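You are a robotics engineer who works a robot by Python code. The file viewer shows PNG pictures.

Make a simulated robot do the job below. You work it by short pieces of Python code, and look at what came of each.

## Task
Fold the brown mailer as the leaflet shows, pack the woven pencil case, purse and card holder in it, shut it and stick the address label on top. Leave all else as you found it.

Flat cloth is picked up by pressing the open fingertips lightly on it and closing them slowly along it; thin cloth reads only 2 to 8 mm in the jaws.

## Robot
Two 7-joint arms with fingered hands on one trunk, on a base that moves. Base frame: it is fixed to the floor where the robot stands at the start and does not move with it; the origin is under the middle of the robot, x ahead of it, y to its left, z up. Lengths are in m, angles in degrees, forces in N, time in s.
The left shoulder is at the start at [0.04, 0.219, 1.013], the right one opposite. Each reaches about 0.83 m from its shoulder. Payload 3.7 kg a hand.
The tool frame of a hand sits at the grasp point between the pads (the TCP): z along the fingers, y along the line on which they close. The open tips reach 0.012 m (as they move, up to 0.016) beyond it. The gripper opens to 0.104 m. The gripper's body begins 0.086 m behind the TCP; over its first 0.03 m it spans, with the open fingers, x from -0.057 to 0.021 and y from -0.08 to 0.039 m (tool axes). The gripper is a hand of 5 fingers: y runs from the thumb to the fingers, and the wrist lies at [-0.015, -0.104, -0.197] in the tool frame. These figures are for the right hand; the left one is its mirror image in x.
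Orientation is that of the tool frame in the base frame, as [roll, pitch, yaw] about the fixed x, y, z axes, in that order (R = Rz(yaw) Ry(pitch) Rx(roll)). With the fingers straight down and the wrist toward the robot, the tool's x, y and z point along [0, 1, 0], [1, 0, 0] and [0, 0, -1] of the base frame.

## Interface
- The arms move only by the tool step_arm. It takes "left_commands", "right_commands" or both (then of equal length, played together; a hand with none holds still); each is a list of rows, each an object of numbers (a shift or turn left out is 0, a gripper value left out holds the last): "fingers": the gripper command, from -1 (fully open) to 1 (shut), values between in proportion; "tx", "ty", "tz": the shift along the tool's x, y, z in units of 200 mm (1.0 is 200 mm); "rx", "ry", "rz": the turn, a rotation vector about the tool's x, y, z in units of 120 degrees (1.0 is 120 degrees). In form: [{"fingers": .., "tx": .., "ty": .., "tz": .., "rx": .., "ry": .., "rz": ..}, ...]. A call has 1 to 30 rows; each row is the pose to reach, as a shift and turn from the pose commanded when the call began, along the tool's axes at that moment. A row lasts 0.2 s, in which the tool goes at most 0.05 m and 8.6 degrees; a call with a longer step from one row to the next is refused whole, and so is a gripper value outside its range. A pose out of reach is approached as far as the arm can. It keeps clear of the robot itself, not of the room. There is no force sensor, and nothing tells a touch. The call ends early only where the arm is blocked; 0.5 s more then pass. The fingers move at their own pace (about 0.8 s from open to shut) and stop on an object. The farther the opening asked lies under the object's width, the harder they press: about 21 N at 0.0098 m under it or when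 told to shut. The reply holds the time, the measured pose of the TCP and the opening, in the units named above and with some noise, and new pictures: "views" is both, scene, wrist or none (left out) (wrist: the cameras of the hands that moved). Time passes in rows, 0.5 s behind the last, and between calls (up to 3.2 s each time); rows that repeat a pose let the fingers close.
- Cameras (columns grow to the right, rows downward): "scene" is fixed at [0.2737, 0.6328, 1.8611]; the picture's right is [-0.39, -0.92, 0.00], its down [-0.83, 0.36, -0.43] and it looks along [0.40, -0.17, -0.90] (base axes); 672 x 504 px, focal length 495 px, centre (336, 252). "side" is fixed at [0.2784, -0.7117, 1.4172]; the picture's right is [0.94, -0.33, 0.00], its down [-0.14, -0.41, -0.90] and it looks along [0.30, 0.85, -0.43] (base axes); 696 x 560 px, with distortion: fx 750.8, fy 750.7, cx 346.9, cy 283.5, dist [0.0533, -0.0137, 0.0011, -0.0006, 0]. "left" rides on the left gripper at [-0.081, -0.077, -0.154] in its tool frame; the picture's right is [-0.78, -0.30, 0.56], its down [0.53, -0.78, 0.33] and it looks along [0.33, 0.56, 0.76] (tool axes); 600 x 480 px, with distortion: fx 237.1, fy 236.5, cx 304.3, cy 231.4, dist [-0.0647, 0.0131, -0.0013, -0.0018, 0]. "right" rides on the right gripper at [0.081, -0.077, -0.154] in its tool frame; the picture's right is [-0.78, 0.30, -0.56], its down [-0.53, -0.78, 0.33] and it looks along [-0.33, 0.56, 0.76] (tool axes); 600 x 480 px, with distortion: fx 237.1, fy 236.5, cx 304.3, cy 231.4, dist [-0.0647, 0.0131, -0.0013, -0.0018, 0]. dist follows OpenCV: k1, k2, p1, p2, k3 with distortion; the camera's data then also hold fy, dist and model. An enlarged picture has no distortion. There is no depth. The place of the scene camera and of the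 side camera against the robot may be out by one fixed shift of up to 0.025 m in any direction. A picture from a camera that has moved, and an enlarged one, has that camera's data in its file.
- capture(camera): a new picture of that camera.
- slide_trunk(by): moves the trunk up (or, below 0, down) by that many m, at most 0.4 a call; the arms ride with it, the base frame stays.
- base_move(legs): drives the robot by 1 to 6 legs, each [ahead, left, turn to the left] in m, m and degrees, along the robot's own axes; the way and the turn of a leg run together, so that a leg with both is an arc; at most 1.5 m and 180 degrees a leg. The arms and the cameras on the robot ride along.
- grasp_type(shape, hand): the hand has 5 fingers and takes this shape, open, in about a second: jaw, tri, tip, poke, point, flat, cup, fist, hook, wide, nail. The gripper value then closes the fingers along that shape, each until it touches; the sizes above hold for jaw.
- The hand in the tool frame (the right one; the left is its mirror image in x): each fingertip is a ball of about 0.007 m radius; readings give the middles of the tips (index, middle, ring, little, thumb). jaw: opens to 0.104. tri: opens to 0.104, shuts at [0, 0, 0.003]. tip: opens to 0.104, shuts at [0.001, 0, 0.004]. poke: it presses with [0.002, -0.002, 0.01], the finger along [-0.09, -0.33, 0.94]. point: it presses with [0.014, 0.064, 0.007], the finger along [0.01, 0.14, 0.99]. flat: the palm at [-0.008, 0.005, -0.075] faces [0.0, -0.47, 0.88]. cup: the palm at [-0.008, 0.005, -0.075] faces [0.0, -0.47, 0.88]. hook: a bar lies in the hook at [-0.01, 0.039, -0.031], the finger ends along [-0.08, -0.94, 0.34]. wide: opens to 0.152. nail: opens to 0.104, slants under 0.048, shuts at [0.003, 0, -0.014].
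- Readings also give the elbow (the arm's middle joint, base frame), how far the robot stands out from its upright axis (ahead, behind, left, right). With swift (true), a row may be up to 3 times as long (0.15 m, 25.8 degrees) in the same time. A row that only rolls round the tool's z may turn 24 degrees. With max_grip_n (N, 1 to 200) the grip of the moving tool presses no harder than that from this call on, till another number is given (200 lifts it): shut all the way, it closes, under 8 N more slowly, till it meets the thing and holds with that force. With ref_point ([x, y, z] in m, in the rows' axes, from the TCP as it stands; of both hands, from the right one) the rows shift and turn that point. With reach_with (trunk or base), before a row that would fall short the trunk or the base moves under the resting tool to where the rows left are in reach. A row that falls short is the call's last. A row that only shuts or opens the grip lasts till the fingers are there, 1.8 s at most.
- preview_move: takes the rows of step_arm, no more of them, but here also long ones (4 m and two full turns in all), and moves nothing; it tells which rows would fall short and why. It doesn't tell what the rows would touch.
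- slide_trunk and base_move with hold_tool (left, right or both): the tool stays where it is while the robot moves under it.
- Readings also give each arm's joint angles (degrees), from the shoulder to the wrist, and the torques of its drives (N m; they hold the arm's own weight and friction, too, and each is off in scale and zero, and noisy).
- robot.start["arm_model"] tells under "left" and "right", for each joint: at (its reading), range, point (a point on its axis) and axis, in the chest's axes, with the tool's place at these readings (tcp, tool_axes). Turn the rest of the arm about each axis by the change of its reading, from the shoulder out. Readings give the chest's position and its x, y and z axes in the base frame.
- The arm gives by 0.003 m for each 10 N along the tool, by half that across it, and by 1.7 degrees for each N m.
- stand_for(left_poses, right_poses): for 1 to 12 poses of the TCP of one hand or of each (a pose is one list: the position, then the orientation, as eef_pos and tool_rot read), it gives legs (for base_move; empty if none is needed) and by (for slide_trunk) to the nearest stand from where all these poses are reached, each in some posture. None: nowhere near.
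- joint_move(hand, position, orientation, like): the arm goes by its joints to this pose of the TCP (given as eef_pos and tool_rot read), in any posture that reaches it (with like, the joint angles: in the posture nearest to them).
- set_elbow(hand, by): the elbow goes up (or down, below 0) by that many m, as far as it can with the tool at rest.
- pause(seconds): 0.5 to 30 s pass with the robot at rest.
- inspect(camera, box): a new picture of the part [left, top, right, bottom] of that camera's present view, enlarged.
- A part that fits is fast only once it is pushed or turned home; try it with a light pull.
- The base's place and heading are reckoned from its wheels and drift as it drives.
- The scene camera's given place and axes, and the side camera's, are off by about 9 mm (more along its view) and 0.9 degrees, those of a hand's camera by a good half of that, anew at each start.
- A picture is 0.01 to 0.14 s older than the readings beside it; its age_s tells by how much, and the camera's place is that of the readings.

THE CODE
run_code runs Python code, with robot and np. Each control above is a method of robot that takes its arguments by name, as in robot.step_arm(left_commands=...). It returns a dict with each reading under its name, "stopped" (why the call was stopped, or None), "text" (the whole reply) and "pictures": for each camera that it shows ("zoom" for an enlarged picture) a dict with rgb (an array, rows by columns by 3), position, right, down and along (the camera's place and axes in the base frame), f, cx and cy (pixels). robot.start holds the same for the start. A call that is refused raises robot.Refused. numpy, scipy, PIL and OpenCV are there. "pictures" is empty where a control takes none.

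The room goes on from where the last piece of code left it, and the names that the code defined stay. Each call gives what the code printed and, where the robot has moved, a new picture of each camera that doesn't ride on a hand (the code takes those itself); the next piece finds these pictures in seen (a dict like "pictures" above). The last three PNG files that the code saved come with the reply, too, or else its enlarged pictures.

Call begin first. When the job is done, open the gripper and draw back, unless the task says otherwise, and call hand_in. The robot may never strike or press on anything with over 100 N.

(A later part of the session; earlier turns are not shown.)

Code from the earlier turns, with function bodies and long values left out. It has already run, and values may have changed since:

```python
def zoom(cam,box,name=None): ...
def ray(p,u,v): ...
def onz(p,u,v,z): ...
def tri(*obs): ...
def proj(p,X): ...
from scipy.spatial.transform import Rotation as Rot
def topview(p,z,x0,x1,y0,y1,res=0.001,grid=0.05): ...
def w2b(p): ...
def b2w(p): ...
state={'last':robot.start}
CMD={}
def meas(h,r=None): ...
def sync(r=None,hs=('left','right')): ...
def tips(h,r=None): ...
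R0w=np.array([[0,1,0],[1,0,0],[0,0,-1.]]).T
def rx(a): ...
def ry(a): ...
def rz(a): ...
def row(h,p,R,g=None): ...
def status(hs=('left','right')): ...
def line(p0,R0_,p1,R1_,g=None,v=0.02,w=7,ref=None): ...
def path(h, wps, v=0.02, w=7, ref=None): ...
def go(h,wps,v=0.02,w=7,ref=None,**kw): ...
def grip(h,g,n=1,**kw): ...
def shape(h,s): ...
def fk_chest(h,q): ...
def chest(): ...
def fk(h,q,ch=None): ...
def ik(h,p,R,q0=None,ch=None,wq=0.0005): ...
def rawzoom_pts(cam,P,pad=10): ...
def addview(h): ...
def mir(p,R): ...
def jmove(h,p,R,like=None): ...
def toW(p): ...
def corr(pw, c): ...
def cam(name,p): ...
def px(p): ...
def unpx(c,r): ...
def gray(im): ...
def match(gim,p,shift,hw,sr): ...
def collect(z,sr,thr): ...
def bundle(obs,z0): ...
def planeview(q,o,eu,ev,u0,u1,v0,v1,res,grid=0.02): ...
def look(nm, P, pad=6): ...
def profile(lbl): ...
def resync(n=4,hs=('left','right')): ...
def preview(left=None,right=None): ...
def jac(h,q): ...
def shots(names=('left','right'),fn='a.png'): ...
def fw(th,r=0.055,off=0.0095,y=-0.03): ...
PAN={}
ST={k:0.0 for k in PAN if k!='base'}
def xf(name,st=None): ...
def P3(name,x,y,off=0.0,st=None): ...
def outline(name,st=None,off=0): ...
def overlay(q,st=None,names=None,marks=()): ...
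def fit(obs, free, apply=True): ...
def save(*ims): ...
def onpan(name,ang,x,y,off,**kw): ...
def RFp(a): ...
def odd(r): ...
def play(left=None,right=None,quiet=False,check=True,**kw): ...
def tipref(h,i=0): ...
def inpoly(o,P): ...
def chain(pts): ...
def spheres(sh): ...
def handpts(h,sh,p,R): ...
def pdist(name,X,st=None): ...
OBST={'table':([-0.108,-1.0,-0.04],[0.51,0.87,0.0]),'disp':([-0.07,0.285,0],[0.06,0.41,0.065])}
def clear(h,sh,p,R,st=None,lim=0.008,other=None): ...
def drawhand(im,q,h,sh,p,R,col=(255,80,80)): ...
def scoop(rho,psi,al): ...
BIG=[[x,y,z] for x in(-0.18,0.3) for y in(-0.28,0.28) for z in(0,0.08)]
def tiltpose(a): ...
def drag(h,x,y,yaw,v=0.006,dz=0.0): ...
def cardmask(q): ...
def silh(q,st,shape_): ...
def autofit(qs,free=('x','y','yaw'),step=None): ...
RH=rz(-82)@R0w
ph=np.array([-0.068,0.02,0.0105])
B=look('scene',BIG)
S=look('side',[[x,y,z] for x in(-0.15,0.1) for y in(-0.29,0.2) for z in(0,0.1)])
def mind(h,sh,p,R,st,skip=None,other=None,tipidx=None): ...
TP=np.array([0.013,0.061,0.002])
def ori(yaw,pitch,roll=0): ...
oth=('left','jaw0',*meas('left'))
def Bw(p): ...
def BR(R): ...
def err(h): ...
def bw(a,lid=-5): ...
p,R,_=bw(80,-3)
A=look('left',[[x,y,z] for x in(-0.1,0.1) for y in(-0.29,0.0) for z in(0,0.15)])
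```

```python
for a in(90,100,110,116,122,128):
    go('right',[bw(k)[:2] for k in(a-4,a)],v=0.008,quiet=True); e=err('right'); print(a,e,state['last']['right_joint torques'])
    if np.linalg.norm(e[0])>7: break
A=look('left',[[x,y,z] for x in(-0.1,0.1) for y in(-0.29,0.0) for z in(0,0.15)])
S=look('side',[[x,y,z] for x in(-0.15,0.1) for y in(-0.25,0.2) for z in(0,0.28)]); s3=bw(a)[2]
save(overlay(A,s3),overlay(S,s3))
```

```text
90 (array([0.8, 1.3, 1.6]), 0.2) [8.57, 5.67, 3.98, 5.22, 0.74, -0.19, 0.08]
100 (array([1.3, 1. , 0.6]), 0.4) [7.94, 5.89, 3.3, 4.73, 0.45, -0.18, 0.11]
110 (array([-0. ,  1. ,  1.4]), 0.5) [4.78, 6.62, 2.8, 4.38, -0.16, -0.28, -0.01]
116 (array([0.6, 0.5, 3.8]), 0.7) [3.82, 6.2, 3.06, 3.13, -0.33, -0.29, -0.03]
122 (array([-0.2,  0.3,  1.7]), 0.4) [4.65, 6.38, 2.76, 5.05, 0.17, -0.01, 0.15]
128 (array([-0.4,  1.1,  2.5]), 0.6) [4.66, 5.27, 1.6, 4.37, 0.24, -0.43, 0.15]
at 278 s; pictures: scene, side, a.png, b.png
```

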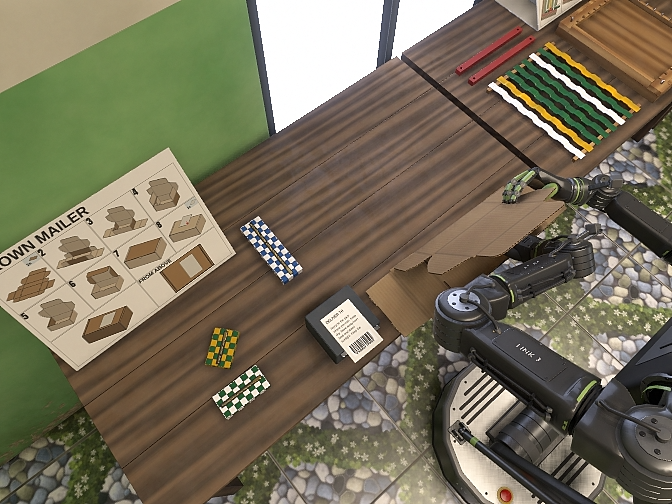

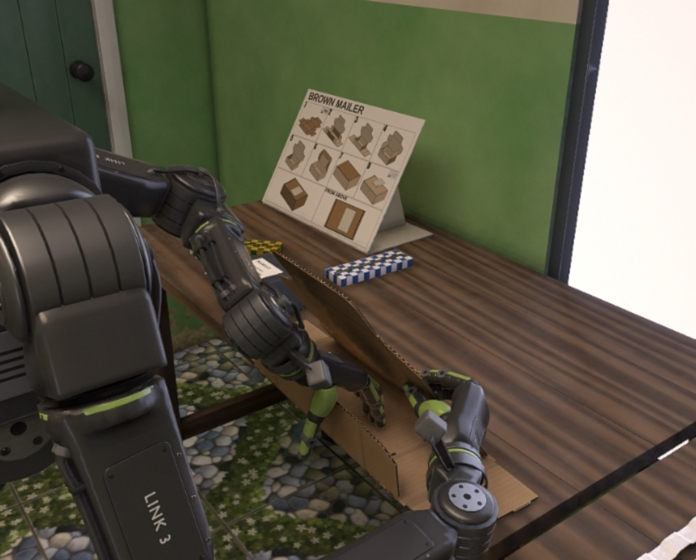

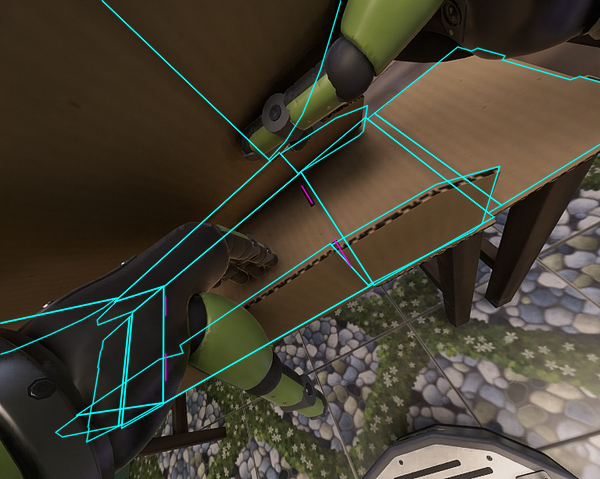

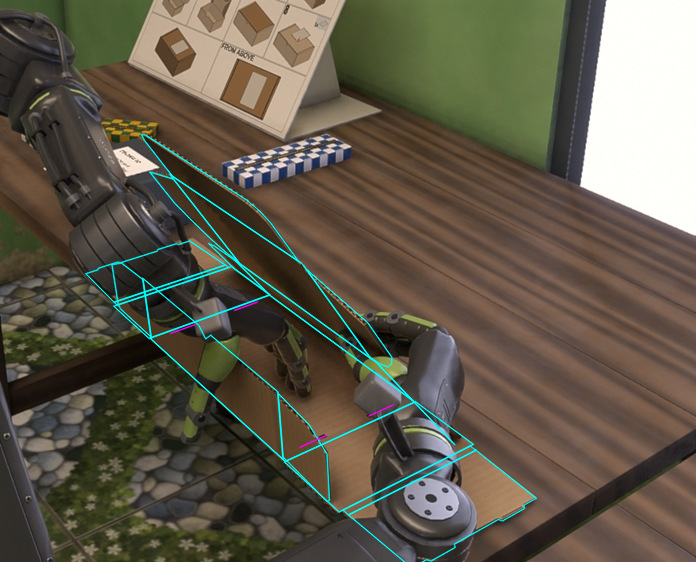

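```python
go('right',[bw(a)[:2] for a in range(124,89,-5)],v=0.008)
grip('right',0.0,max_grip_n=200)
p,R=CMD['right']
go('right',[(p+[0.005,-0.1,0.02],R),(p+[-0.05,-0.16,0.06],ry(30)@R)],v=0.015)
A=look('left',[[x,y,z] for x in(-0.1,0.1) for y in(-0.29,0.0) for z in(0,0.15)])
S=look('side',[[x,y,z] for x in(-0.15,0.1) for y in(-0.25,0.2) for z in(0,0.28)])
ST.update(B=89,lid=-3,DR=0,DL=0)
save(overlay(A),overlay(S))
```

```text
right W [ 0.0065 -0.1247  0.1233] err mm [ 0.1 -0.   1. ] deg 0.2 w 0.0 q [13.5, 29.8, -14.1, 84.3, 113.8, -42.9, 8.3] elb [-0.39 -0.36  0.14]
right W [ 0.0062 -0.1247  0.1232] err mm [-0.3 -0.   0.9] deg 0.2 w 0.0508 q [13.4, 29.7, -14.1, 84.4, 113.9, -42.9, 8.3] elb [-0.39 -0.36  0.13]
right W [-0.0453 -0.2835  0.1824] err mm [-1.8  1.1  0.1] deg 0.2 w 0.051 q [8.9, 59.9, -8.6, 88.8, 123.7, -57.8, 42.7] elb [-0.43 -0.48  0.24]
at 286 s; pictures: scene, side, a.png, b.png
```

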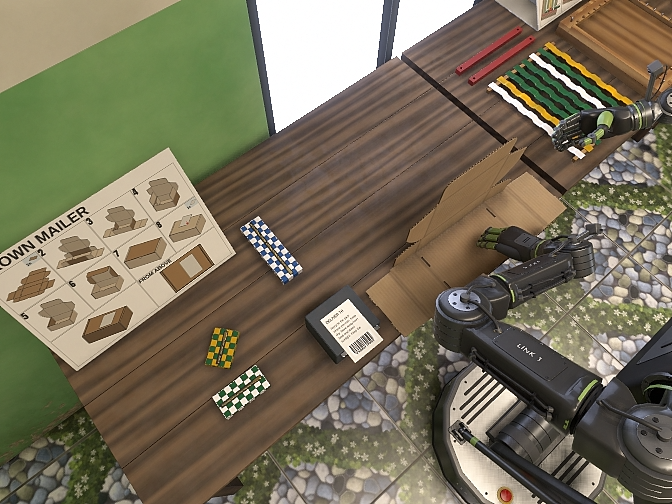

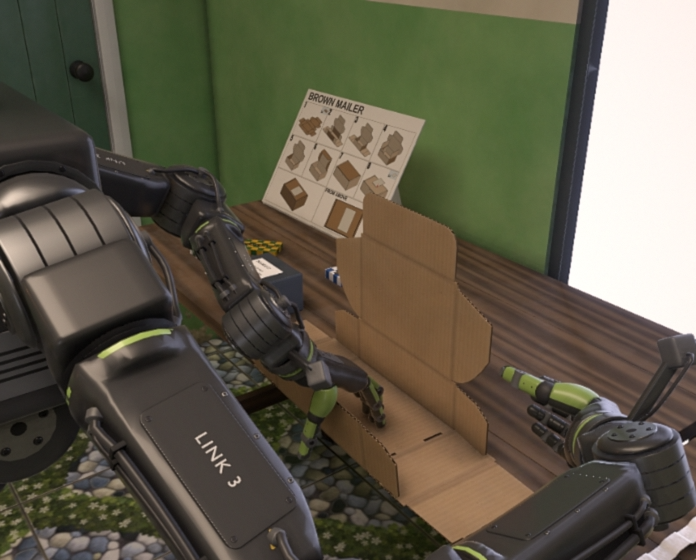

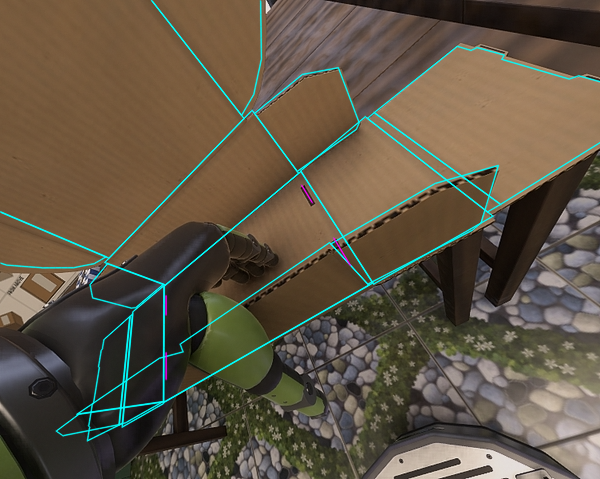

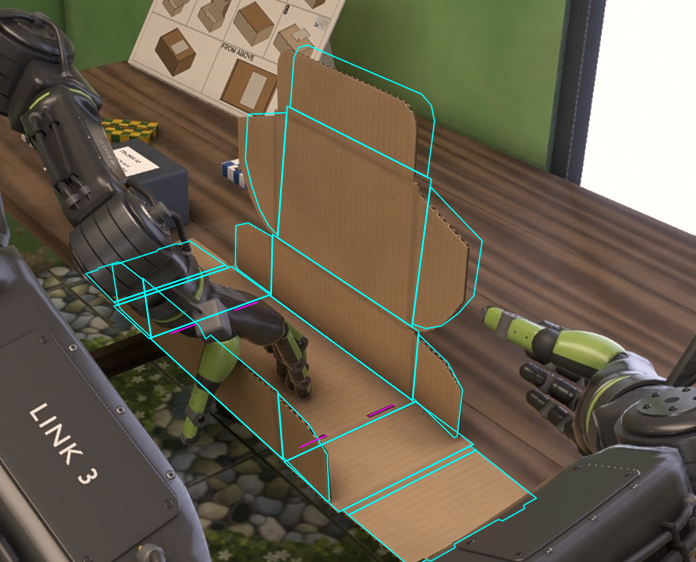

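```python
ST.update(B=90.5,lid=0)
def hold(h,bx,by,yaw,g,z=0.0105,via=None):
    R=BR(rz(yaw)@R0w); p=Bw([bx,by,z]); p0,Rc=CMD[h]
    go(h,[(p0+[0,0,0.02],Rc),(np.r_[p0[:2],max(0.125,p0[2])],Rc)]+(via or [])+[(np.r_[p[:2],0.125],R,g),(p+[0,0,0.018],R)],v=0.025,quiet=True)
    go(h,[(p,R)],v=0.005); print(tips(h)[:,2])
hold('left',-0.012,0.035,-82,0.0,via=[(Bw([-0.08,0.01,0.135]),BR(rz(-45)@R0w),0.0)])
shape('right','point')
def earpose(h,ear,a,yaw,pit,hgt,r=0.05):
    s=1 if ear[-1]=='L' else -1; sx=1 if ear[1]=='B' else -1
    s2=dict(ST); s2[ear]=a; c=P3(ear,sx*(0.074+hgt),s*(0.113+r),-0.009,s2)
    R=BR(ori(-s*yaw,pit)); T=TP*([-1,1,1] if h=='left' else 1)
    return c-R@T,R,s2,c
def frontear(h,ear,a): return earpose(h,ear,a,np.interp(a,[0,118],[20,88]),np.interp(a,[0,118],[15,25]),np.interp(a,[0,118],[0.033,0.046]))
def backear(h,ear,a): return earpose(h,ear,a,np.interp(a,[0,118],[100,66]),np.interp(a,[0,118],[25,30]),np.interp(a,[0,118],[0.033,0.046]))
oth=('left','jaw0',*meas('left')); q=[40,50,-50,110,60,-50,0]
for f,e in((frontear,'eFR'),(backear,'eBR')):
    for a in(-15,0,30,60,90,118):
        p,R,s2,c=f('right',e,a); 
        if a<0: s2[e]=ST[e]
        if e=='eBR': s2['eFR']=85
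        q,er,_=ik('right',p,R,q); print(e,a,np.round(q),round(er,3),clear('right','point',p,R,s2,0.008,oth))
```

```text
left W [-0.0699  0.0201  0.0158] err mm [ 2.3 -2.9  5.3] deg 0.4 w 0.0515 q [74.2, 28.4, -102.6, 89.8, 93.1, -35.5, -29.1] elb [-0.2   0.37  0.32]
[0.0116 0.012  0.0156 0.0282 0.0127]
eFR -15 [-38.  32.  -0. 138.  19. -44.   7.] 0.0 {}
eFR 0 [-35.  33.  -0. 137.  21. -45.   7.] 0.0 {'eFR:i': 0}
eFR 30 [-25.  56.  -7. 126.  50. -29.  -7.] 0.0 {'eFR:i': 0}
eFR 60 [ -9.  50.  -8. 112.  86. -44. -50.] 0.0 {'eFR:i': 0}
eFR 90 [  8.  44. -14.  97.  98. -63. -69.] 0.0 {'eFR:i': 0}
eFR 118 [ 21.  37. -21.  83. 101. -78. -81.] 0.0 {'eFR:i': 0}
eBR -15 [  63.   19.  -24.    8.   85.  -93. -121.] 0.007 {}
eBR 0 [  62.   19.  -18.    8.   79.  -95. -122.] 0.006 {'eBR:i': 0}
eBR 30 [  61.   21.  -18.    4.   85. -100. -120.] 0.002 {'eBR:i': 0}
eBR 60 [  58.   21.  -31.    4.  105. -103. -117.] 0.011 {'eBR:i': 0}
eBR 90 [  55.   21.  -57.    4.  136. -104. -115.] 0.019 {'eBR:i': 0}
eBR 118 [  54.   19.  -77.    4.  162. -103. -115.] 0.025 {'eBR:i': 0}
at 293 s; pictures: scene, side
```

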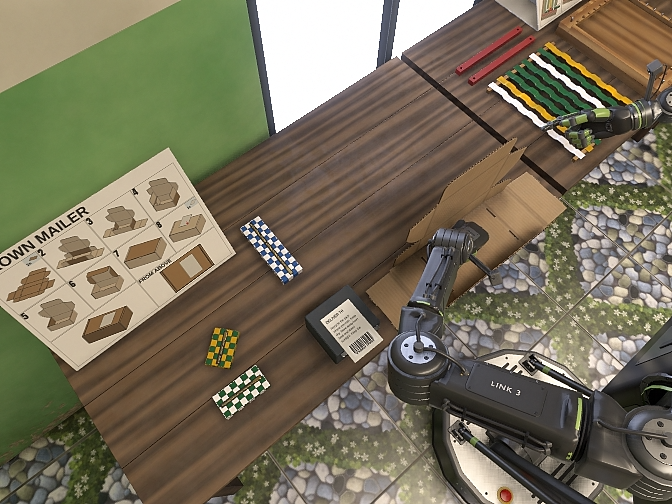

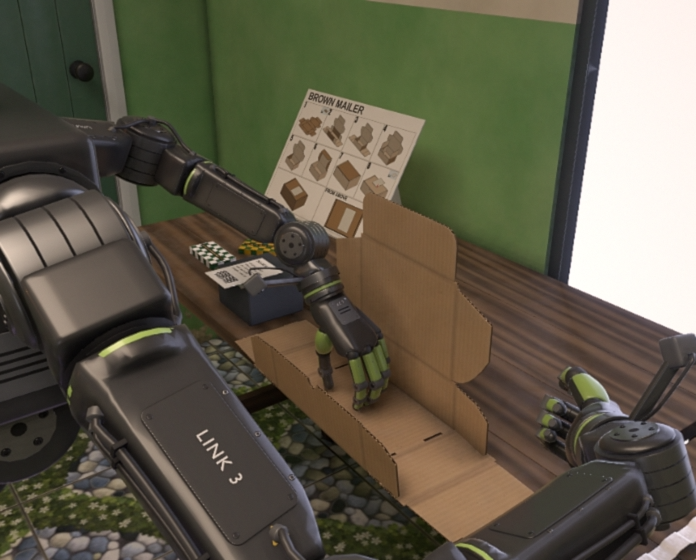

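```python
def frontear(h,ear,a): return earpose(h,ear,a,np.interp(a,[0,118],[38,85]),np.interp(a,[0,118],[10,22]),np.interp(a,[0,118],[0.033,0.046]))
p,R,_,_=frontear('right','eFR',-20)
go('right',[([-0.12,-0.33,0.17],ori(40,10)),(p+[-0.01,-0.03,0.1],R),(p,R)],v=0.03)
go('right',[frontear('right','eFR',a)[:2] for a in list(range(-10,61,10))],v=0.009)
VR=[Bw([x,y,z]) for x in(-0.09,0.09) for y in(-0.2,-0.05) for z in(0,0.09)]
A=look('left',VR); sA=frontear('right','eFR',60)[2]
go('right',[frontear('right','eFR',a)[:2] for a in list(range(70,111,10))+[118]],v=0.009)
B=look('left',VR); sB=frontear('right','eFR',118)[2]
go('right',[frontear('right','eFR',a)[:2] for a in range(110,59,-10)],v=0.012)
C=look('left',VR); ST['eFR']=85
save(overlay(A,sA),overlay(B,sB),overlay(C))
```

```text
right W [-0.2078 -0.2126  0.0239] err mm [-1.   1.3  0.4] deg 0.4 w 0.0961 q [-31.1, 43.6, 3.9, 132.6, 50.2, -47.9, -15.3] elb [-0.58 -0.42  0.2 ]
right W [-0.1198 -0.2153  0.0303] err mm [0.4 0.  0.9] deg 0.3 w 0.0961 q [-1.4, 50.0, -10.5, 107.5, 88.8, -54.3, -53.7] elb [-0.46 -0.45  0.2 ]
right W [-0.0855 -0.1693  0.0326] err mm [ 0.3 -1.8  2. ] deg 0.1 w 0.0961 q [19.4, 39.4, -21.0, 87.6, 99.2, -74.5, -75.8] elb [-0.38 -0.4   0.17]
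right W [-0.1205 -0.2138  0.0296] err mm [-0.4  1.5  0.2] deg 0.1 w 0.0961 q [-1.5, 50.0, -10.8, 107.6, 88.4, -53.9, -53.4] elb [-0.46 -0.45  0.19]
at 308 s; pictures: scene, side, a.png, b.png, c.png
```

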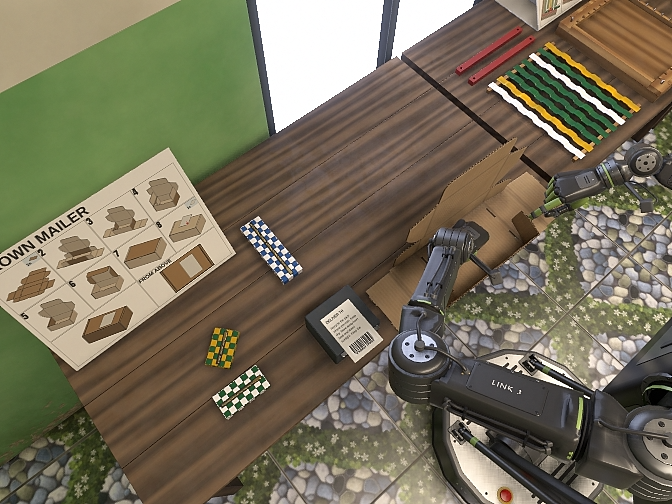

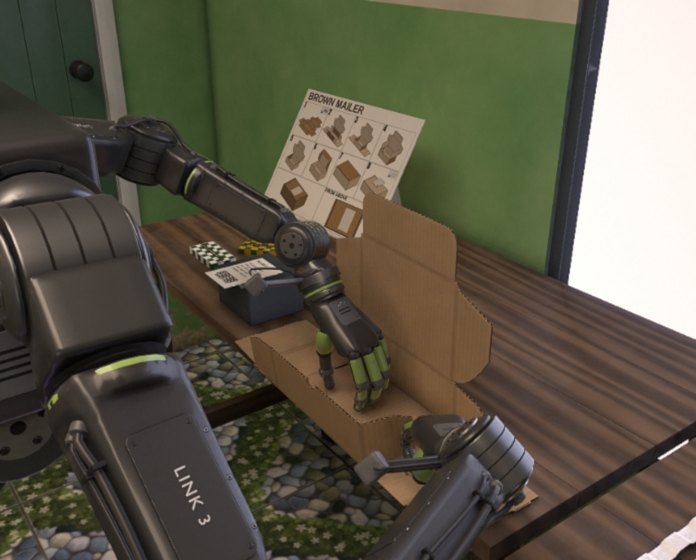

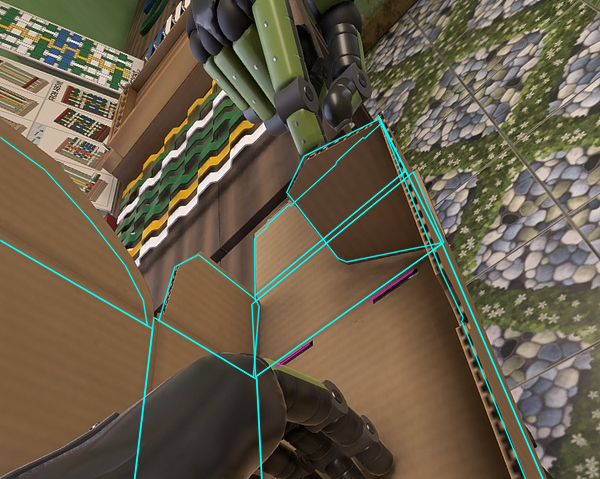

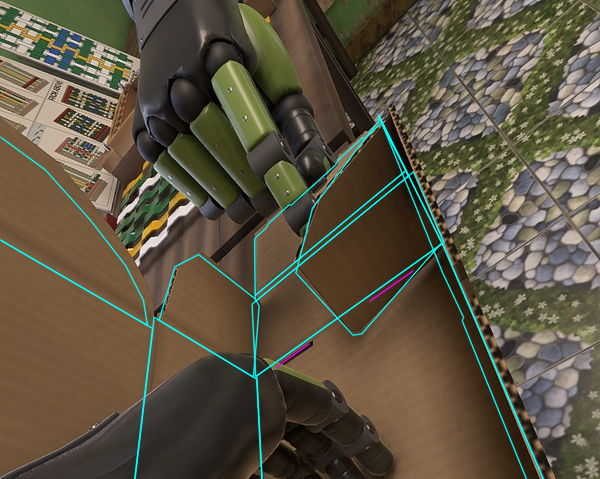

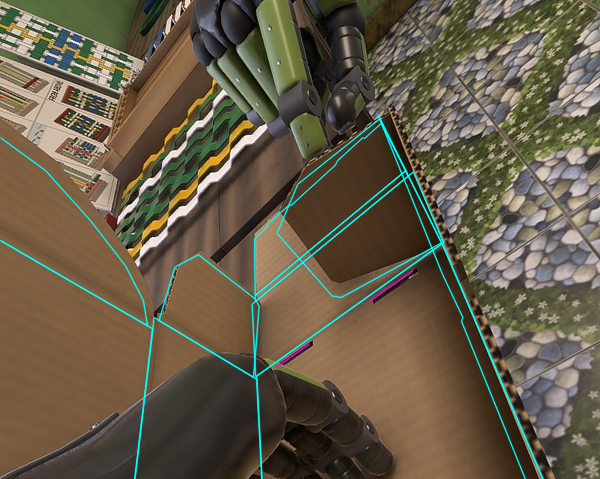

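```python
fit([(B,'eFR',-0.081,-0.182,352,334),(B,'eFR',-0.13,-0.182,301,267),(B,'F',-0.1475,-0.113,390,107)],['F','eFR'],apply=False)
fit([(C,'eFR',-0.081,-0.182,333,282),(C,'eFR',-0.13,-0.182,287,196),(C,'F',-0.1475,-0.113,390,107)],['F','eFR'])
oth=('left','jaw0',*meas('left')); q0=state['last']['right_joint angles']
TPK=np.array([0.002,0.004,0.004])
for sh,T in(('point',TP),('poke',TPK)):
  for a in(-10,30,60,90,125):
    s2=dict(ST); s2['eBR']=max(a,8); s3=dict(s2); s3['eBR']=a
    c=P3('eBR',0.074+np.interp(a,[0,118],[0.038,0.046]),-0.165,-0.009,s3); res=[]
    for yaw in range(0,106,15):
        for pit in(-15,0,15,30):
          for rol in (0,20,40):
            R=rx(rol)@ori(yaw,pit); p=c-R@T
            wr=p+R@np.array([-0.015,-0.104,-0.197])
            if np.linalg.norm(wr-[-0.476,-0.207,0.40])>0.595: continue
            m,w=mind('right',sh,p,R,s2,(['eBR'],c),oth); res.append((round(m*1000),yaw,pit,rol,w))
    print(sh,a,sorted(res)[::-1][:6])
```

```text
{'F': 80.9937, 'eFR': 120.9602} res [ 1.9 -1.2  0.5 -2.8 -2.6  0.6]
{'F': 79.9897, 'eFR': 73.9046} res [-5.1 -9.  -8.1  5.8 -0.2 -1.1]
point -10 [(25, 90, -15, 20, 'eBR:t'), (22, 90, 0, 0, 'DR:i'), (21, 75, 30, 0, 'eBR:t'), (21, 75, 0, 20, 'eBR:t'), (20, 75, -15, 20, 'eBR:t'), (18, 75, 15, 0, 'eBR:t')]
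point 30 [(25, 90, -15, 40, 'eBR:i'), (24, 90, 0, 20, 'eBR:i'), (24, 75, -15, 40, 'eBR:i'), (23, 90, 15, 0, 'eBR:i'), (23, 60, -15, 40, 'eBR:t'), (22, 75, 0, 20, 'eBR:i')]
point 60 [(30, 90, 30, 0, 'IR:m'), (30, 90, -15, 40, 'eBR:i'), (30, 75, 30, 0, 'eBR:i'), (30, 75, -15, 40, 'eBR:i'), (30, 60, -15, 40, 'eBR:i'), (29, 90, 0, 20, 'DR:r')]
point 90 [(26, 90, 15, 20, 'SR:m'), (26, 75, -15, 40, 'DR:r'), (25, 75, 30, 0, 'eFR:i'), (25, 75, 15, 20, 'SR:m'), (25, 60, -15, 40, 'eFR:t'), (22, 90, 30, 0, 'DR:r')]
point 125 [(17, 75, 0, 40, 'eFR:t'), (15, 75, 15, 20, 'eFR:t'), (15, 0, -15, 0, 'eFR:m'), (14, 15, -15, 0, 'eFR:m'), (13, 30, -15, 20, 'eFR:m'), (13, 30, -15, 0, 'DR:l')]
poke -10 [(18, 75, 0, 40, 'eBR:t'), (15, 60, -15, 40, 'eBR:t'), (15, 0, -15, 40, 'eBR:t'), (14, 15, -15, 40, 'eBR:t'), (13, 60, 0, 40, 'eBR:t'), (13, 45, -15, 40, 'eBR:t')]
poke 30 [(18, 75, 30, 20, 'eBR:i'), (17, 60, 0, 40, 'eBR:t'), (16, 60, 30, 20, 'eBR:t'), (16, 45, 15, 40, 'eBR:t'), (15, 30, 30, 40, 'eBR:t'), (15, 15, -15, 40, 'eBR:t')]
poke 60 [(24, 45, 15, 40, 'eBR:t'), (21, 45, 30, 20, 'eBR:t'), (20, 60, 30, 20, 'DR:m'), (19, 30, 30, 40, 'eBR:t'), (19, 30, 15, 40, 'eBR:t'), (18, 0, 0, 40, 'eBR:t')]
poke 90 [(14, 60, 15, 40, 'eFR:t'), (11, 60, 30, 20, 'eFR:t'), (10, 75, 30, 20, 'DR:l'), (10, 75, 15, 40, 'DR:r'), (9, 30, 0, 40, 'DR:m'), (8, 45, 15, 40, 'eFR:t')]
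poke 125 [(15, 0, 30, 0, 'eFR:l'), (13, 15, 30, 0, 'eFR:t'), (11, 0, 15, 20, 'eBR:m'), (9, 15, 15, 0, 'eBR:m'), (9, 0, 15, 0, 'eBR:m'), (7, 15, 15, 20, 'eBR:m')]
at 308 s; pictures: none, as the robot has not moved
```

```python
p,R=CMD['right']
go('right',[(p+[0,-0.04,0.02],R),(p+[0.03,-0.06,0.1],R)],v=0.015)
C=look('left',VR); D=look('right',VR); E=look('scene',VR+[Bw([0,0,0.1])])
save(overlay(C),overlay(D),overlay(E))
```

```text
right W [-0.0892 -0.2752  0.1286] err mm [ 0.9  0.1 -0.8] deg 0.3 w 0.0961 q [7.7, 59.1, -3.8, 104.7, 100.6, -65.1, -51.1] elb [-0.43 -0.48  0.24]
at 310 s; pictures: scene, side, a.png, b.png, c.png
```

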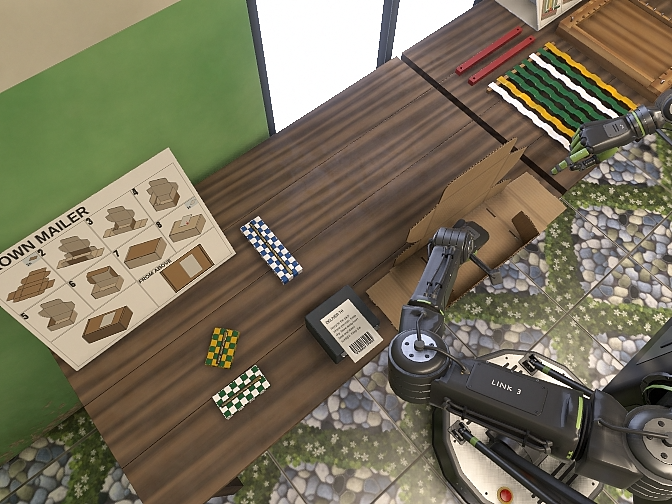

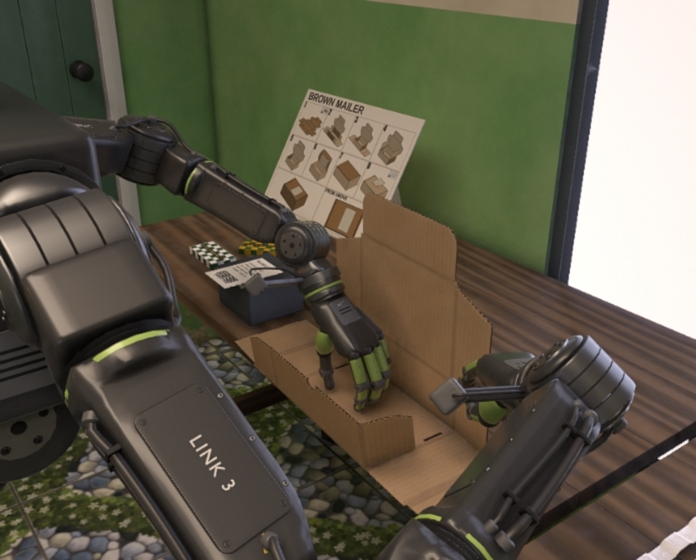

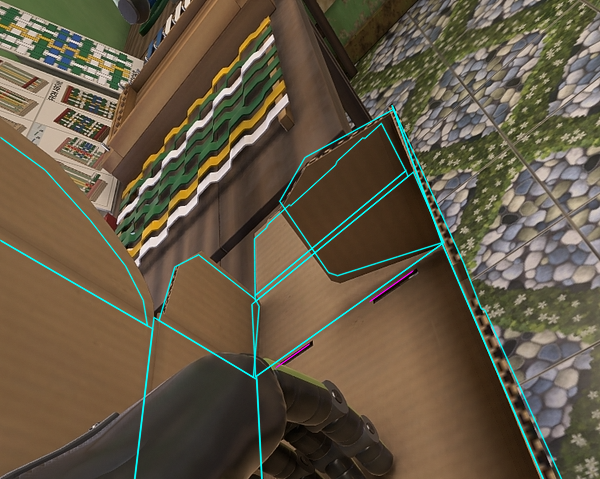

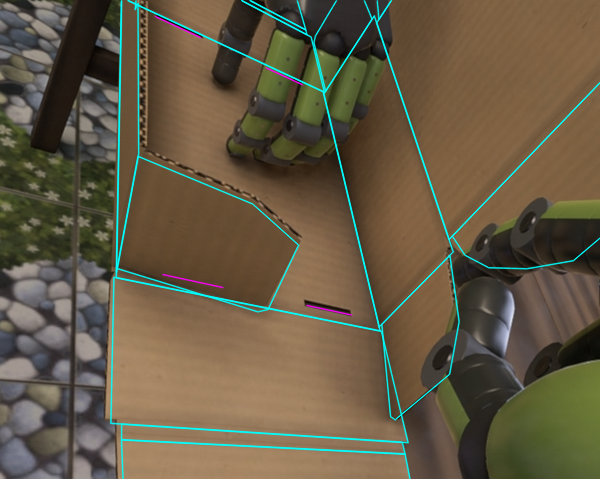

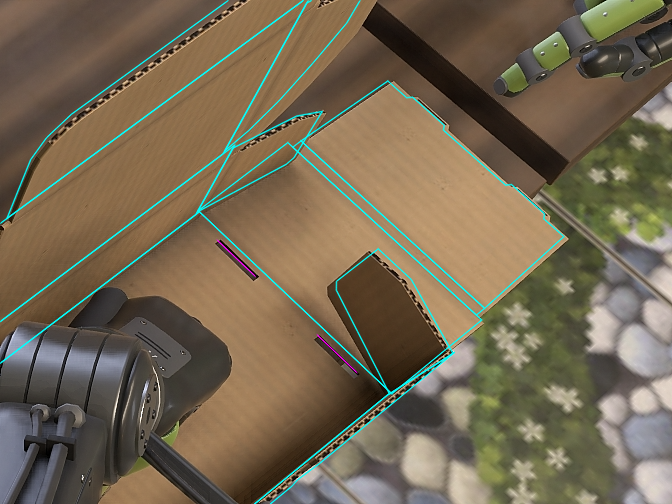

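```python
ST.update(F=83,eFR=78,B=91.5)
def earpose(h,ear,a,yaw,pit,hgt,rol=0,r=0.051):
    s=1 if ear[-1]=='L' else -1; sx=1 if ear[1]=='B' else -1
    s2=dict(ST); s2[ear]=a; c=P3(ear,sx*(0.074+hgt),s*(0.113+r),-0.009,s2)
    R=BR(rx(-s*rol)@ori(-s*yaw,pit)); T=TP*([-1,1,1] if h=='left' else 1)
    return c-R@T,R,s2,c
def backear(h,ear,a): return earpose(h,ear,a,np.interp(a,[0,60,122],[82,78,72]),np.interp(a,[0,60,122],[10,15,15]),np.interp(a,[0,122],[0.034,0.046]),np.interp(a,[0,60,122],[0,10,22]))
q=state['last']['right_joint angles']
for a in(-12,10,30,60,90,122):
    p,R,s2,c=backear('right','eBR',a)
    if a<0: s2['eBR']=ST['eBR']
    q,er,_=ik('right',p,R,q); print(a,np.round(q),round(er,3),clear('right','point',p,R,s2,0.01,oth))
p,R,_,_=backear('right','eBR',-12)
go('right',[(p+[-0.02,-0.06,0.06],R),(p+[0,-0.05,0.01],R),(p,R)],v=0.02)
go('right',[backear('right','eBR',a)[:2] for a in list(range(0,61,10))],v=0.009)
A=look('left',VR); sA=backear('right','eBR',60)[2]
go('right',[backear('right','eBR',a)[:2] for a in list(range(70,111,10))+[122]],v=0.009)
B=look('left',VR); sB=backear('right','eBR',122)[2]
go('right',[backear('right','eBR',a)[:2] for a in range(110,59,-10)],v=0.012)
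p,R=CMD['right']
go('right',[(p+[-0.01,-0.04,0.02],R),(p+[-0.06,-0.06,0.1],ori(60,15))],v=0.015)
C=look('right',VR); ST['eBR']=80
save(overlay(A,sA),overlay(B,sB),overlay(C))
```

```text
-12 [ 45.  31. -27.  53.  87. -84. -83.] 0.0 {}
10 [ 40.  34. -24.  59.  90. -83. -82.] 0.0 {'eBR:i': 0, 'eBR:t': 8}
30 [ 34.  35. -21.  63.  94. -82. -82.] 0.0 {'eBR:i': 0}
60 [ 26.  35. -16.  69.  99. -79. -83.] 0.0 {'eBR:i': 0}
90 [ 20.  33. -13.  73. 102. -75. -81.] 0.0 {'eBR:i': 0}
122 [ 18.  29. -12.  73. 104. -72. -81.] 0.0 {'eBR:i': 0}
right W [ 0.0313 -0.2376  0.0271] err mm [-0.4 -0.7 -0.3] deg 0.1 w 0.0961 q [45.0, 32.0, -28.6, 53.6, 88.3, -82.7, -83.3] elb [-0.27 -0.36  0.22]
right W [-0.0317 -0.2175  0.0165] err mm [-0.4 -0.7  0.3] deg 0.1 w 0.0 q [26.5, 36.8, -19.2, 68.6, 102.1, -77.2, -83.0] elb [-0.35 -0.39  0.18]
right W [-0.0442 -0.1573  0.0114] err mm [ 0.8 -0.   0.7] deg 0.4 w 0.0959 q [18.2, 30.8, -14.8, 72.6, 107.3, -70.5, -81.5] elb [-0.38 -0.36  0.15]
right W [-0.0314 -0.2173  0.0173] err mm [-0.1 -0.5  1.1] deg 0.2 w 0.0 q [26.2, 36.3, -18.3, 68.5, 101.7, -77.6, -83.1] elb [-0.35 -0.39  0.18]
right W [-0.0912 -0.2765  0.1168] err mm [0.1 0.2 0.6] deg 0.2 w 0.0 q [6.7, 59.4, -5.0, 104.8, 99.2, -63.2, -50.8] elb [-0.44 -0.48  0.24]
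at 323 s; pictures: scene, side, a.png, b.png, c.png
```

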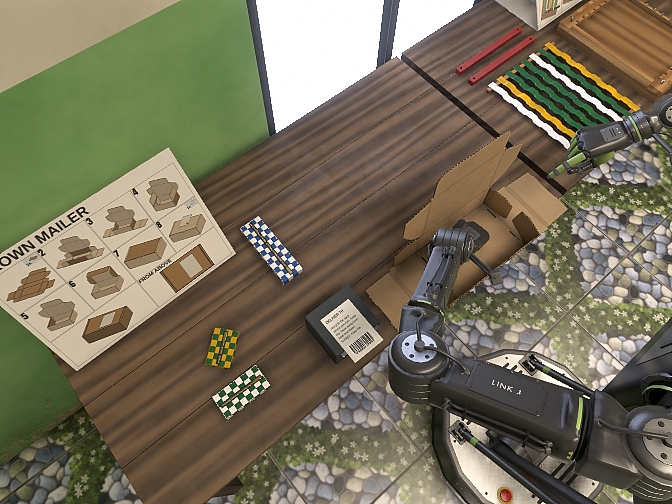

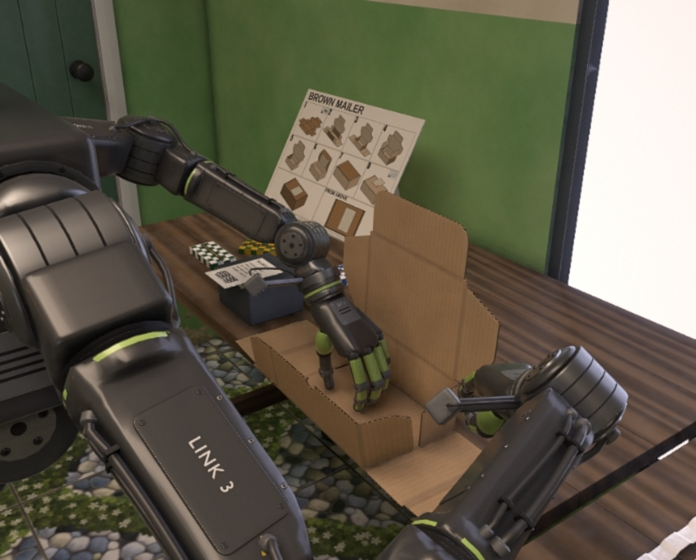

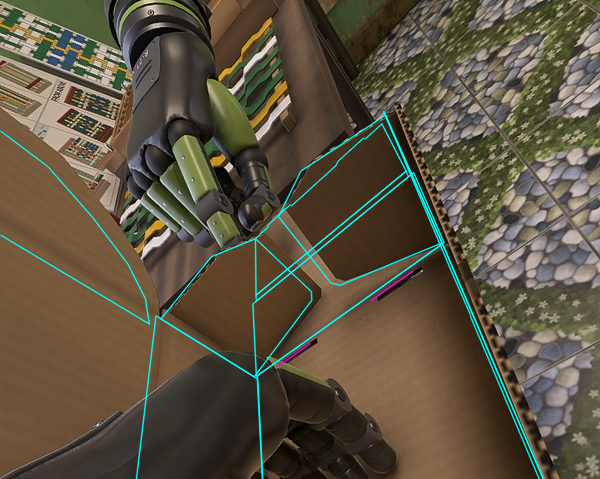

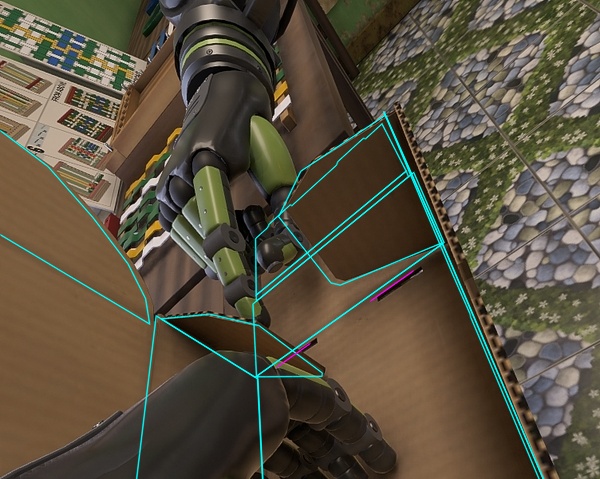

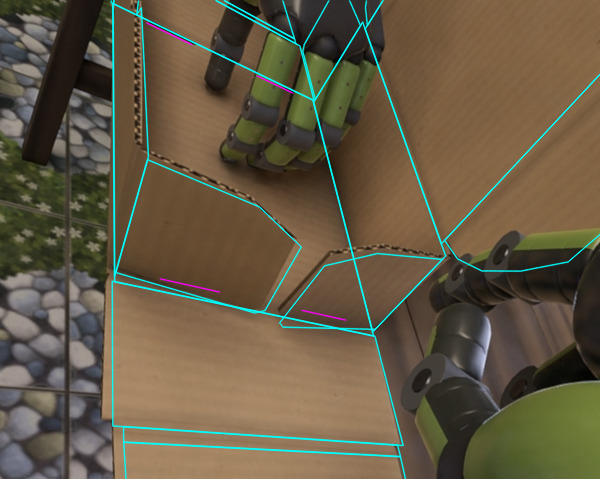

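```python
ST.update(B=87,eBR=84,F=82)
p,R=CMD['left']
go('left',[(p+[0,0,0.02],R),(p+[0,0.0,0.12],R),([-0.11,0.26,0.17],ori(-55,10))],v=0.025)
shape('right','jaw'); shape('left','point')
grip('right',0.0,quiet=True)
hold('right',-0.012,-0.03,82,0.0,via=[(Bw([-0.03,-0.15,0.14]),BR(rz(82)@R0w),0.0)])
VL=[Bw([x,y,z]) for x in(-0.09,0.09) for y in(0.28,0.05) for z in(0,0.09)]
A=look('right',VL); B=look('scene',BIG); C=look('left',[Bw([x,y,z]) for x in(-0.09,0.09) for y in(0.2,-0.12) for z in(0,0.09)])
save(overlay(A),overlay(B),overlay(C))
```

```text
left W [-0.1116  0.2598  0.1717] err mm [-1.6 -0.2  1.7] deg 0.4 w 0.0522 q [86.9, 82.4, -96.6, 121.0, 103.8, -37.3, -26.3] elb [-0.42  0.55  0.39]
right W [-0.0736 -0.0412  0.0154] err mm [-0.2  0.9  4.9] deg 0.2 w 0.0524 q [36.4, 27.8, -46.6, 94.2, 67.4, -71.2, -39.3] elb [-0.3  -0.34  0.17]
[0.0117 0.0109 0.0157 0.0278 0.0124]
at 337 s; pictures: scene, side, a.png, b.png, c.png
```

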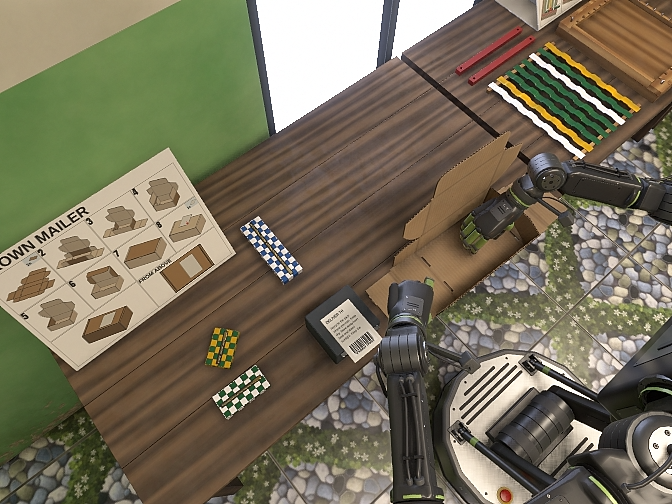

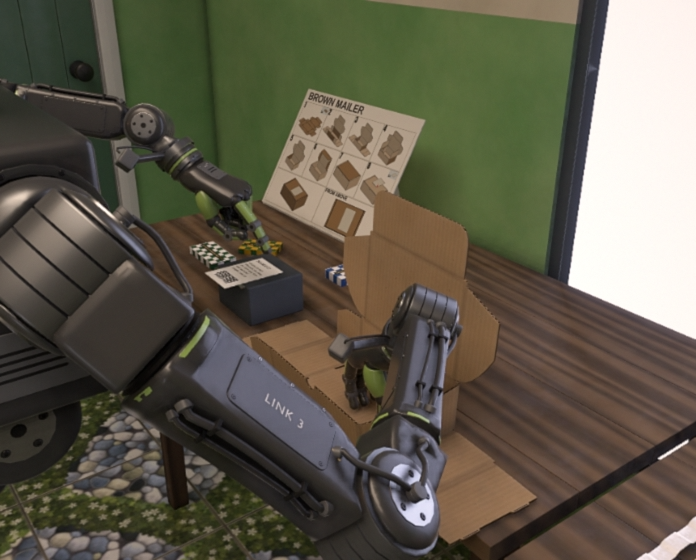

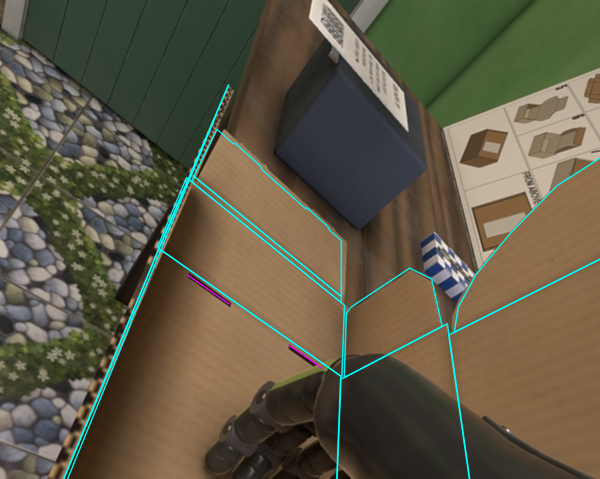

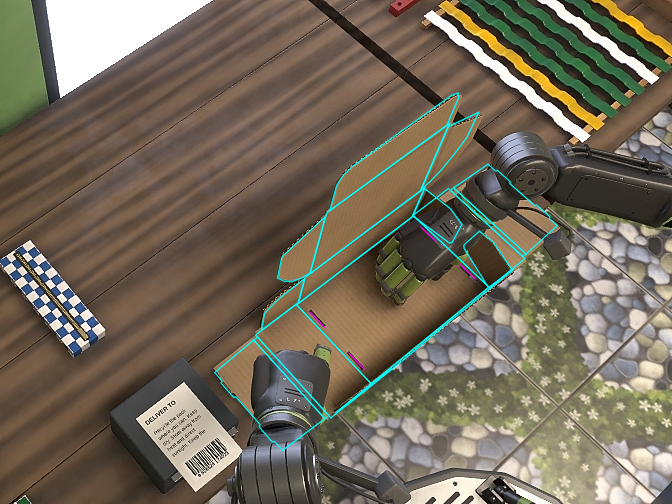

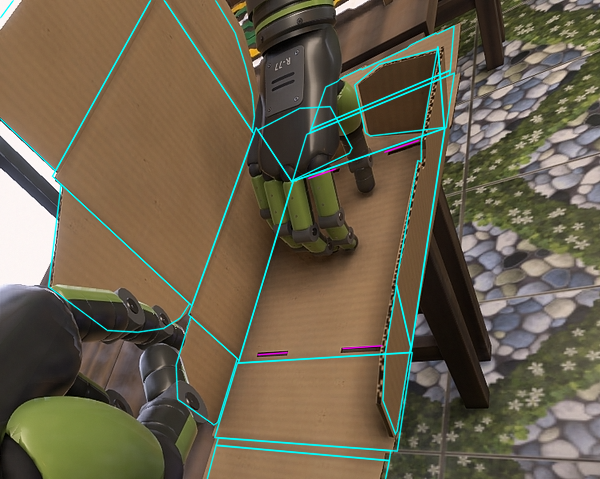

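```python
print(onz(A,358,228,0),onz(A,275,150,0),tri((A,425,166),(B,181,358)),tri((A,334,59),(B,238,420)),tri((A,408,131),(B,183,381)))
ST.update(x=-0.0618,yaw=-1.6,F=83.5)
OBST['disp']=([-0.095,0.283,0],[0.055,0.40,0.068])
oth=('right','jaw0',*meas('right')); q=state['last']['left_joint angles']
for f,e in((frontear,'eFL'),(backear,'eBL')):
    for a in(-15,0,30,60,90,122):
        p,R,s2,c=f('left',e,a); 
        if a<0: s2[e]=ST[e]
        if e=='eBL': s2['eFL']=80
        q,er,_=ik('left',p,R,q); print(e,a,np.round(q),round(er,3),clear('left','point',p,R,s2,0.02,oth))
```

```text
[0.0374 0.302  0.    ] [-0.0696  0.3046  0.    ] (array([0.0352, 0.2978, 0.0723]), [0.0015, 0.0015]) (array([-0.0736,  0.297 ,  0.0745]), [0.0037, 0.0037]) (array([0.0099, 0.3161, 0.075 ]), [0.0011, 0.0011])
eFL -15 [ 32.  75. -78. 134.  11. -31.  50.] 0.0 {'eFL:i': 13}
eFL 0 [ 35.  75. -78. 132.  15. -30.  48.] 0.0 {'eFL:i': 0, 'eFL:m': 13}
eFL 30 [ 60.  73. -99. 121.  47. -14.  16.] 0.0 {'eFL:i': 0}
eFL 60 [ 45.  67. -76. 109. 104. -23. -49.] 0.0 {'eFL:i': 0}
eFL 90 [ 44.  58. -69.  98. 118. -38. -70.] 0.0 {'eFL:i': 0}
eFL 122 [ 46.  50. -67.  89. 123. -50. -80.] 0.0 {'eFL:i': 0}
eBL -15 [ 62.  34. -70.  50. 119. -66. -85.] 0.0 {'eBL:i': 9, 'eBL:t': 6}
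eBL 0 [ 61.  37. -71.  56. 118. -65. -83.] 0.0 {'eBL:i': -4, 'eBL:m': 20, 'eBL:t': 5}
eBL 30 [ 54.  43. -66.  63. 124. -61. -86.] 0.0 {'eBL:i': 0, 'eBL:t': 15}
eBL 60 [ 46.  45. -63.  69. 131. -57. -89.] 0.0 {'disp:palm': 18, 'eBL:i': 0}
eBL 90 [ 41.  45. -60.  74. 135. -52. -89.] 0.0 {'disp:palm': 10, 'disp:wrist': 8, 'eBL:i': 0}
eBL 122 [ 37.  42. -57.  73. 138. -49. -91.] 0.0 {'disp:wrist': -8, 'eBL:i': 0, 'eFL:t': 15}
at 337 s; pictures: none, as the robot has not moved
```

```python
OBST['disp']=([-0.10,0.295,0],[0.04,0.40,0.078])
def backearL(a): return earpose('left','eBL',a,np.interp(a,[0,60,122],[88,78,62]),np.interp(a,[0,60,122],[6,8,5]),np.interp(a,[0,122],[0.036,0.05]),np.interp(a,[0,60,122],[0,4,10]))
for a in(-15,0,30,60,90,110,122):
    p,R,s2,c=backearL(a); s2['eFL']=80
    if a<0: s2['eBL']=0
    q,er,_=ik('left',p,R,q); print(a,np.round(q),round(er,3),clear('left','point',p,R,s2,0.025,oth))
for a in(60,90,122):
    p,R,s2,c=frontear('left','eFL',a); print(a,clear('left','point',p,R,s2,0.025,oth))
p,R,_,_=frontear('left','eFL',-20)
go('left',[(p+[-0.01,0.03,0.11],R),(p,R)],v=0.03)
go('left',[frontear('left','eFL',a)[:2] for a in list(range(-10,121,10))+[123]],v=0.009)
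B=look('right',VL); sB=frontear('left','eFL',123)[2]
go('left',[frontear('left','eFL',a)[:2] for a in range(110,59,-10)],v=0.012)
p,R=CMD['left']
go('left',[(p+[0,0.02,0.02],R),(p+[0.03,0.03,0.11],R)],v=0.015)
ST['eFL']=82; C=look('left',VL)
save(overlay(B,sB),overlay(C))
```

```text
-15 [ 66.  30. -74.  44. 117. -72. -89.] 0.0 {'eBL:i': 11, 'eBL:t': 9}
0 [ 65.  33. -74.  50. 117. -70. -87.] 0.0 {'eBL:i': -2, 'eBL:m': 22, 'eBL:t': 5}
30 [ 61.  42. -73.  66. 118. -62. -79.] 0.0 {'eBL:i': 0, 'eBL:t': 14}
60 [ 57.  48. -73.  78. 118. -53. -72.] 0.0 {'DL:r': 23, 'eBL:i': 0, 'eBL:t': 24}
90 [ 56.  52. -76.  89. 113. -42. -58.] 0.0 {'DL:l': 19, 'DL:palm': 22, 'DL:r': 20, 'eBL:i': 0}
110 [ 56.  52. -79.  94. 107. -35. -47.] 0.0 {'DL:l': 13, 'DL:palm': 16, 'DL:r': 19, 'eBL:i': 0, 'eFL:t': 15}
122 [ 57.  52. -80.  96. 103. -32. -39.] 0.0 {'DL:l': 9, 'DL:palm': 12, 'DL:r': 18, 'eBL:i': 0, 'eFL:t': 12}
60 {'eFL:i': 0}
90 {'eFL:i': 0}
122 {'eFL:i': 0}
Traceback (most recent call last):
  File "code63", line 11, in <module>
    go('left',[(p+[-0.01,0.03,0.11],R),(p,R)],v=0.03)
    ~~^^^^^^^^^^^^^^^^^^^^^^^^^^^^^^^^^^^^^^^^^^^^^^^
  File "code8", line 78, in go
    return play(**{h:path(h,wps,v,w,ref)},**kw)
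  File "code24", line 17, in play
    if 'every row is in reach' not in pv['text']: raise RuntimeError('PREVIEW rows %d-%d of %d: '%(i,j,n)+pv['text'])
                                                  ^^^^^^^^^^^^^^^^^^^^^^^^^^^^^^^^^^^^^^^^^^^^^^^^^^^^^^^^^^^^^^^^^^^
RuntimeError: PREVIEW rows 0-8 of 8: left hand would fall short: row 4, 5 (row 4: joint 4 at its end (1 is at the shoulder); short by 0.016 m and 2.0 degrees; another posture of the arm reaches the last pose; with reach_with the robot looks for a place from which the rows are in reach)
left fingertips at the last pose, as now bent (base frame): [[0.465, 0.257, 0.811], [0.401, 0.309, 0.855], [0.403, 0.325, 0.86], [0.407, 0.336, 0.864], [0.43, 0.268, 0.832]]
at 337 s; pictures: scene, side
```

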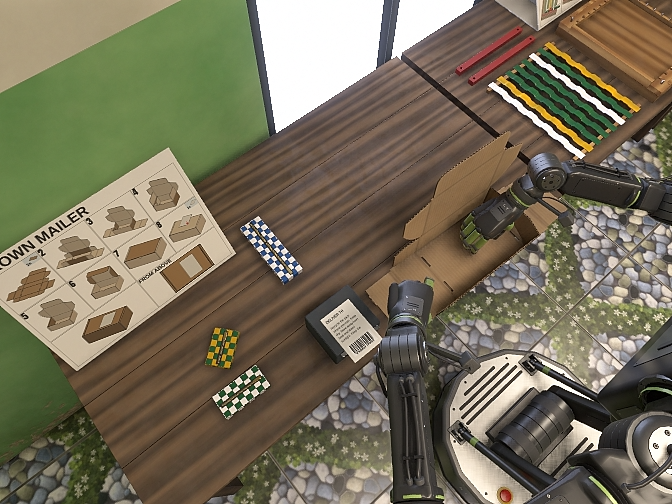

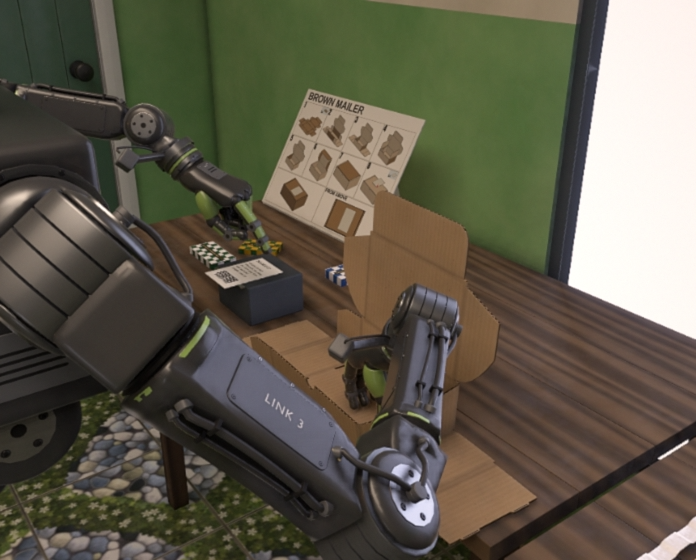

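```python
p,R,_,_=frontear('left','eFL',-18)
pre=[(p+[0.01,0.07,0.09],BR(ori(-55,10))),(p+[0,0.035,0.02],BR(ori(-45,10))),(p,R)]
for x in path('left',pre,v=0.03): print(clear('left','point',x[0],x[1],None,0.015,oth),end='')
go('left',pre,v=0.03)
go('left',[frontear('left','eFL',a)[:2] for a in list(range(-10,121,10))+[123]],v=0.009)
B=look('right',VL); sB=frontear('left','eFL',123)[2]
go('left',[frontear('left','eFL',a)[:2] for a in range(110,59,-10)],v=0.012)
p,R=CMD['left']
go('left',[(p+[0,0.02,0.02],R),(p+[0.03,0.03,0.11],R)],v=0.015)
ST['eFL']=82; C=look('left',VL)
save(overlay(B,sB),overlay(C))
```

```text
{}{}{}{}{}{}{}{}{}left W [-0.1969  0.1974  0.0208] err mm [ 0.6 -0.3 -2.1] deg 0.4 w 0.0 q [44.8, 74.8, -92.6, 133.8, 3.6, -31.4, 59.6] elb [-0.41  0.53  0.32]
left W [-0.0804  0.1385  0.0312] err mm [ 1.1 -0.8 -0.4] deg 0.2 w 0.0962 q [90.9, 42.6, -137.0, 89.1, 13.4, 35.0, 51.8] elb [-0.24  0.44  0.38]
left W [-0.1113  0.1923  0.0289] err mm [ 0.3 -1.5 -1.5] deg 0.4 w 0.0 q [90.8, 60.9, -133.8, 109.4, 7.8, 7.8, 59.8] elb [-0.31  0.5   0.38]
left W [-0.0822  0.2225  0.1391] err mm [-0.7 -1.3 -1.3] deg 0.3 w 0.0 q [120.5, 63.3, -147.9, 111.8, -16.8, 18.8, 95.9] elb [-0.33  0.51  0.46]
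at 351 s; pictures: scene, side, a.png, b.png
```

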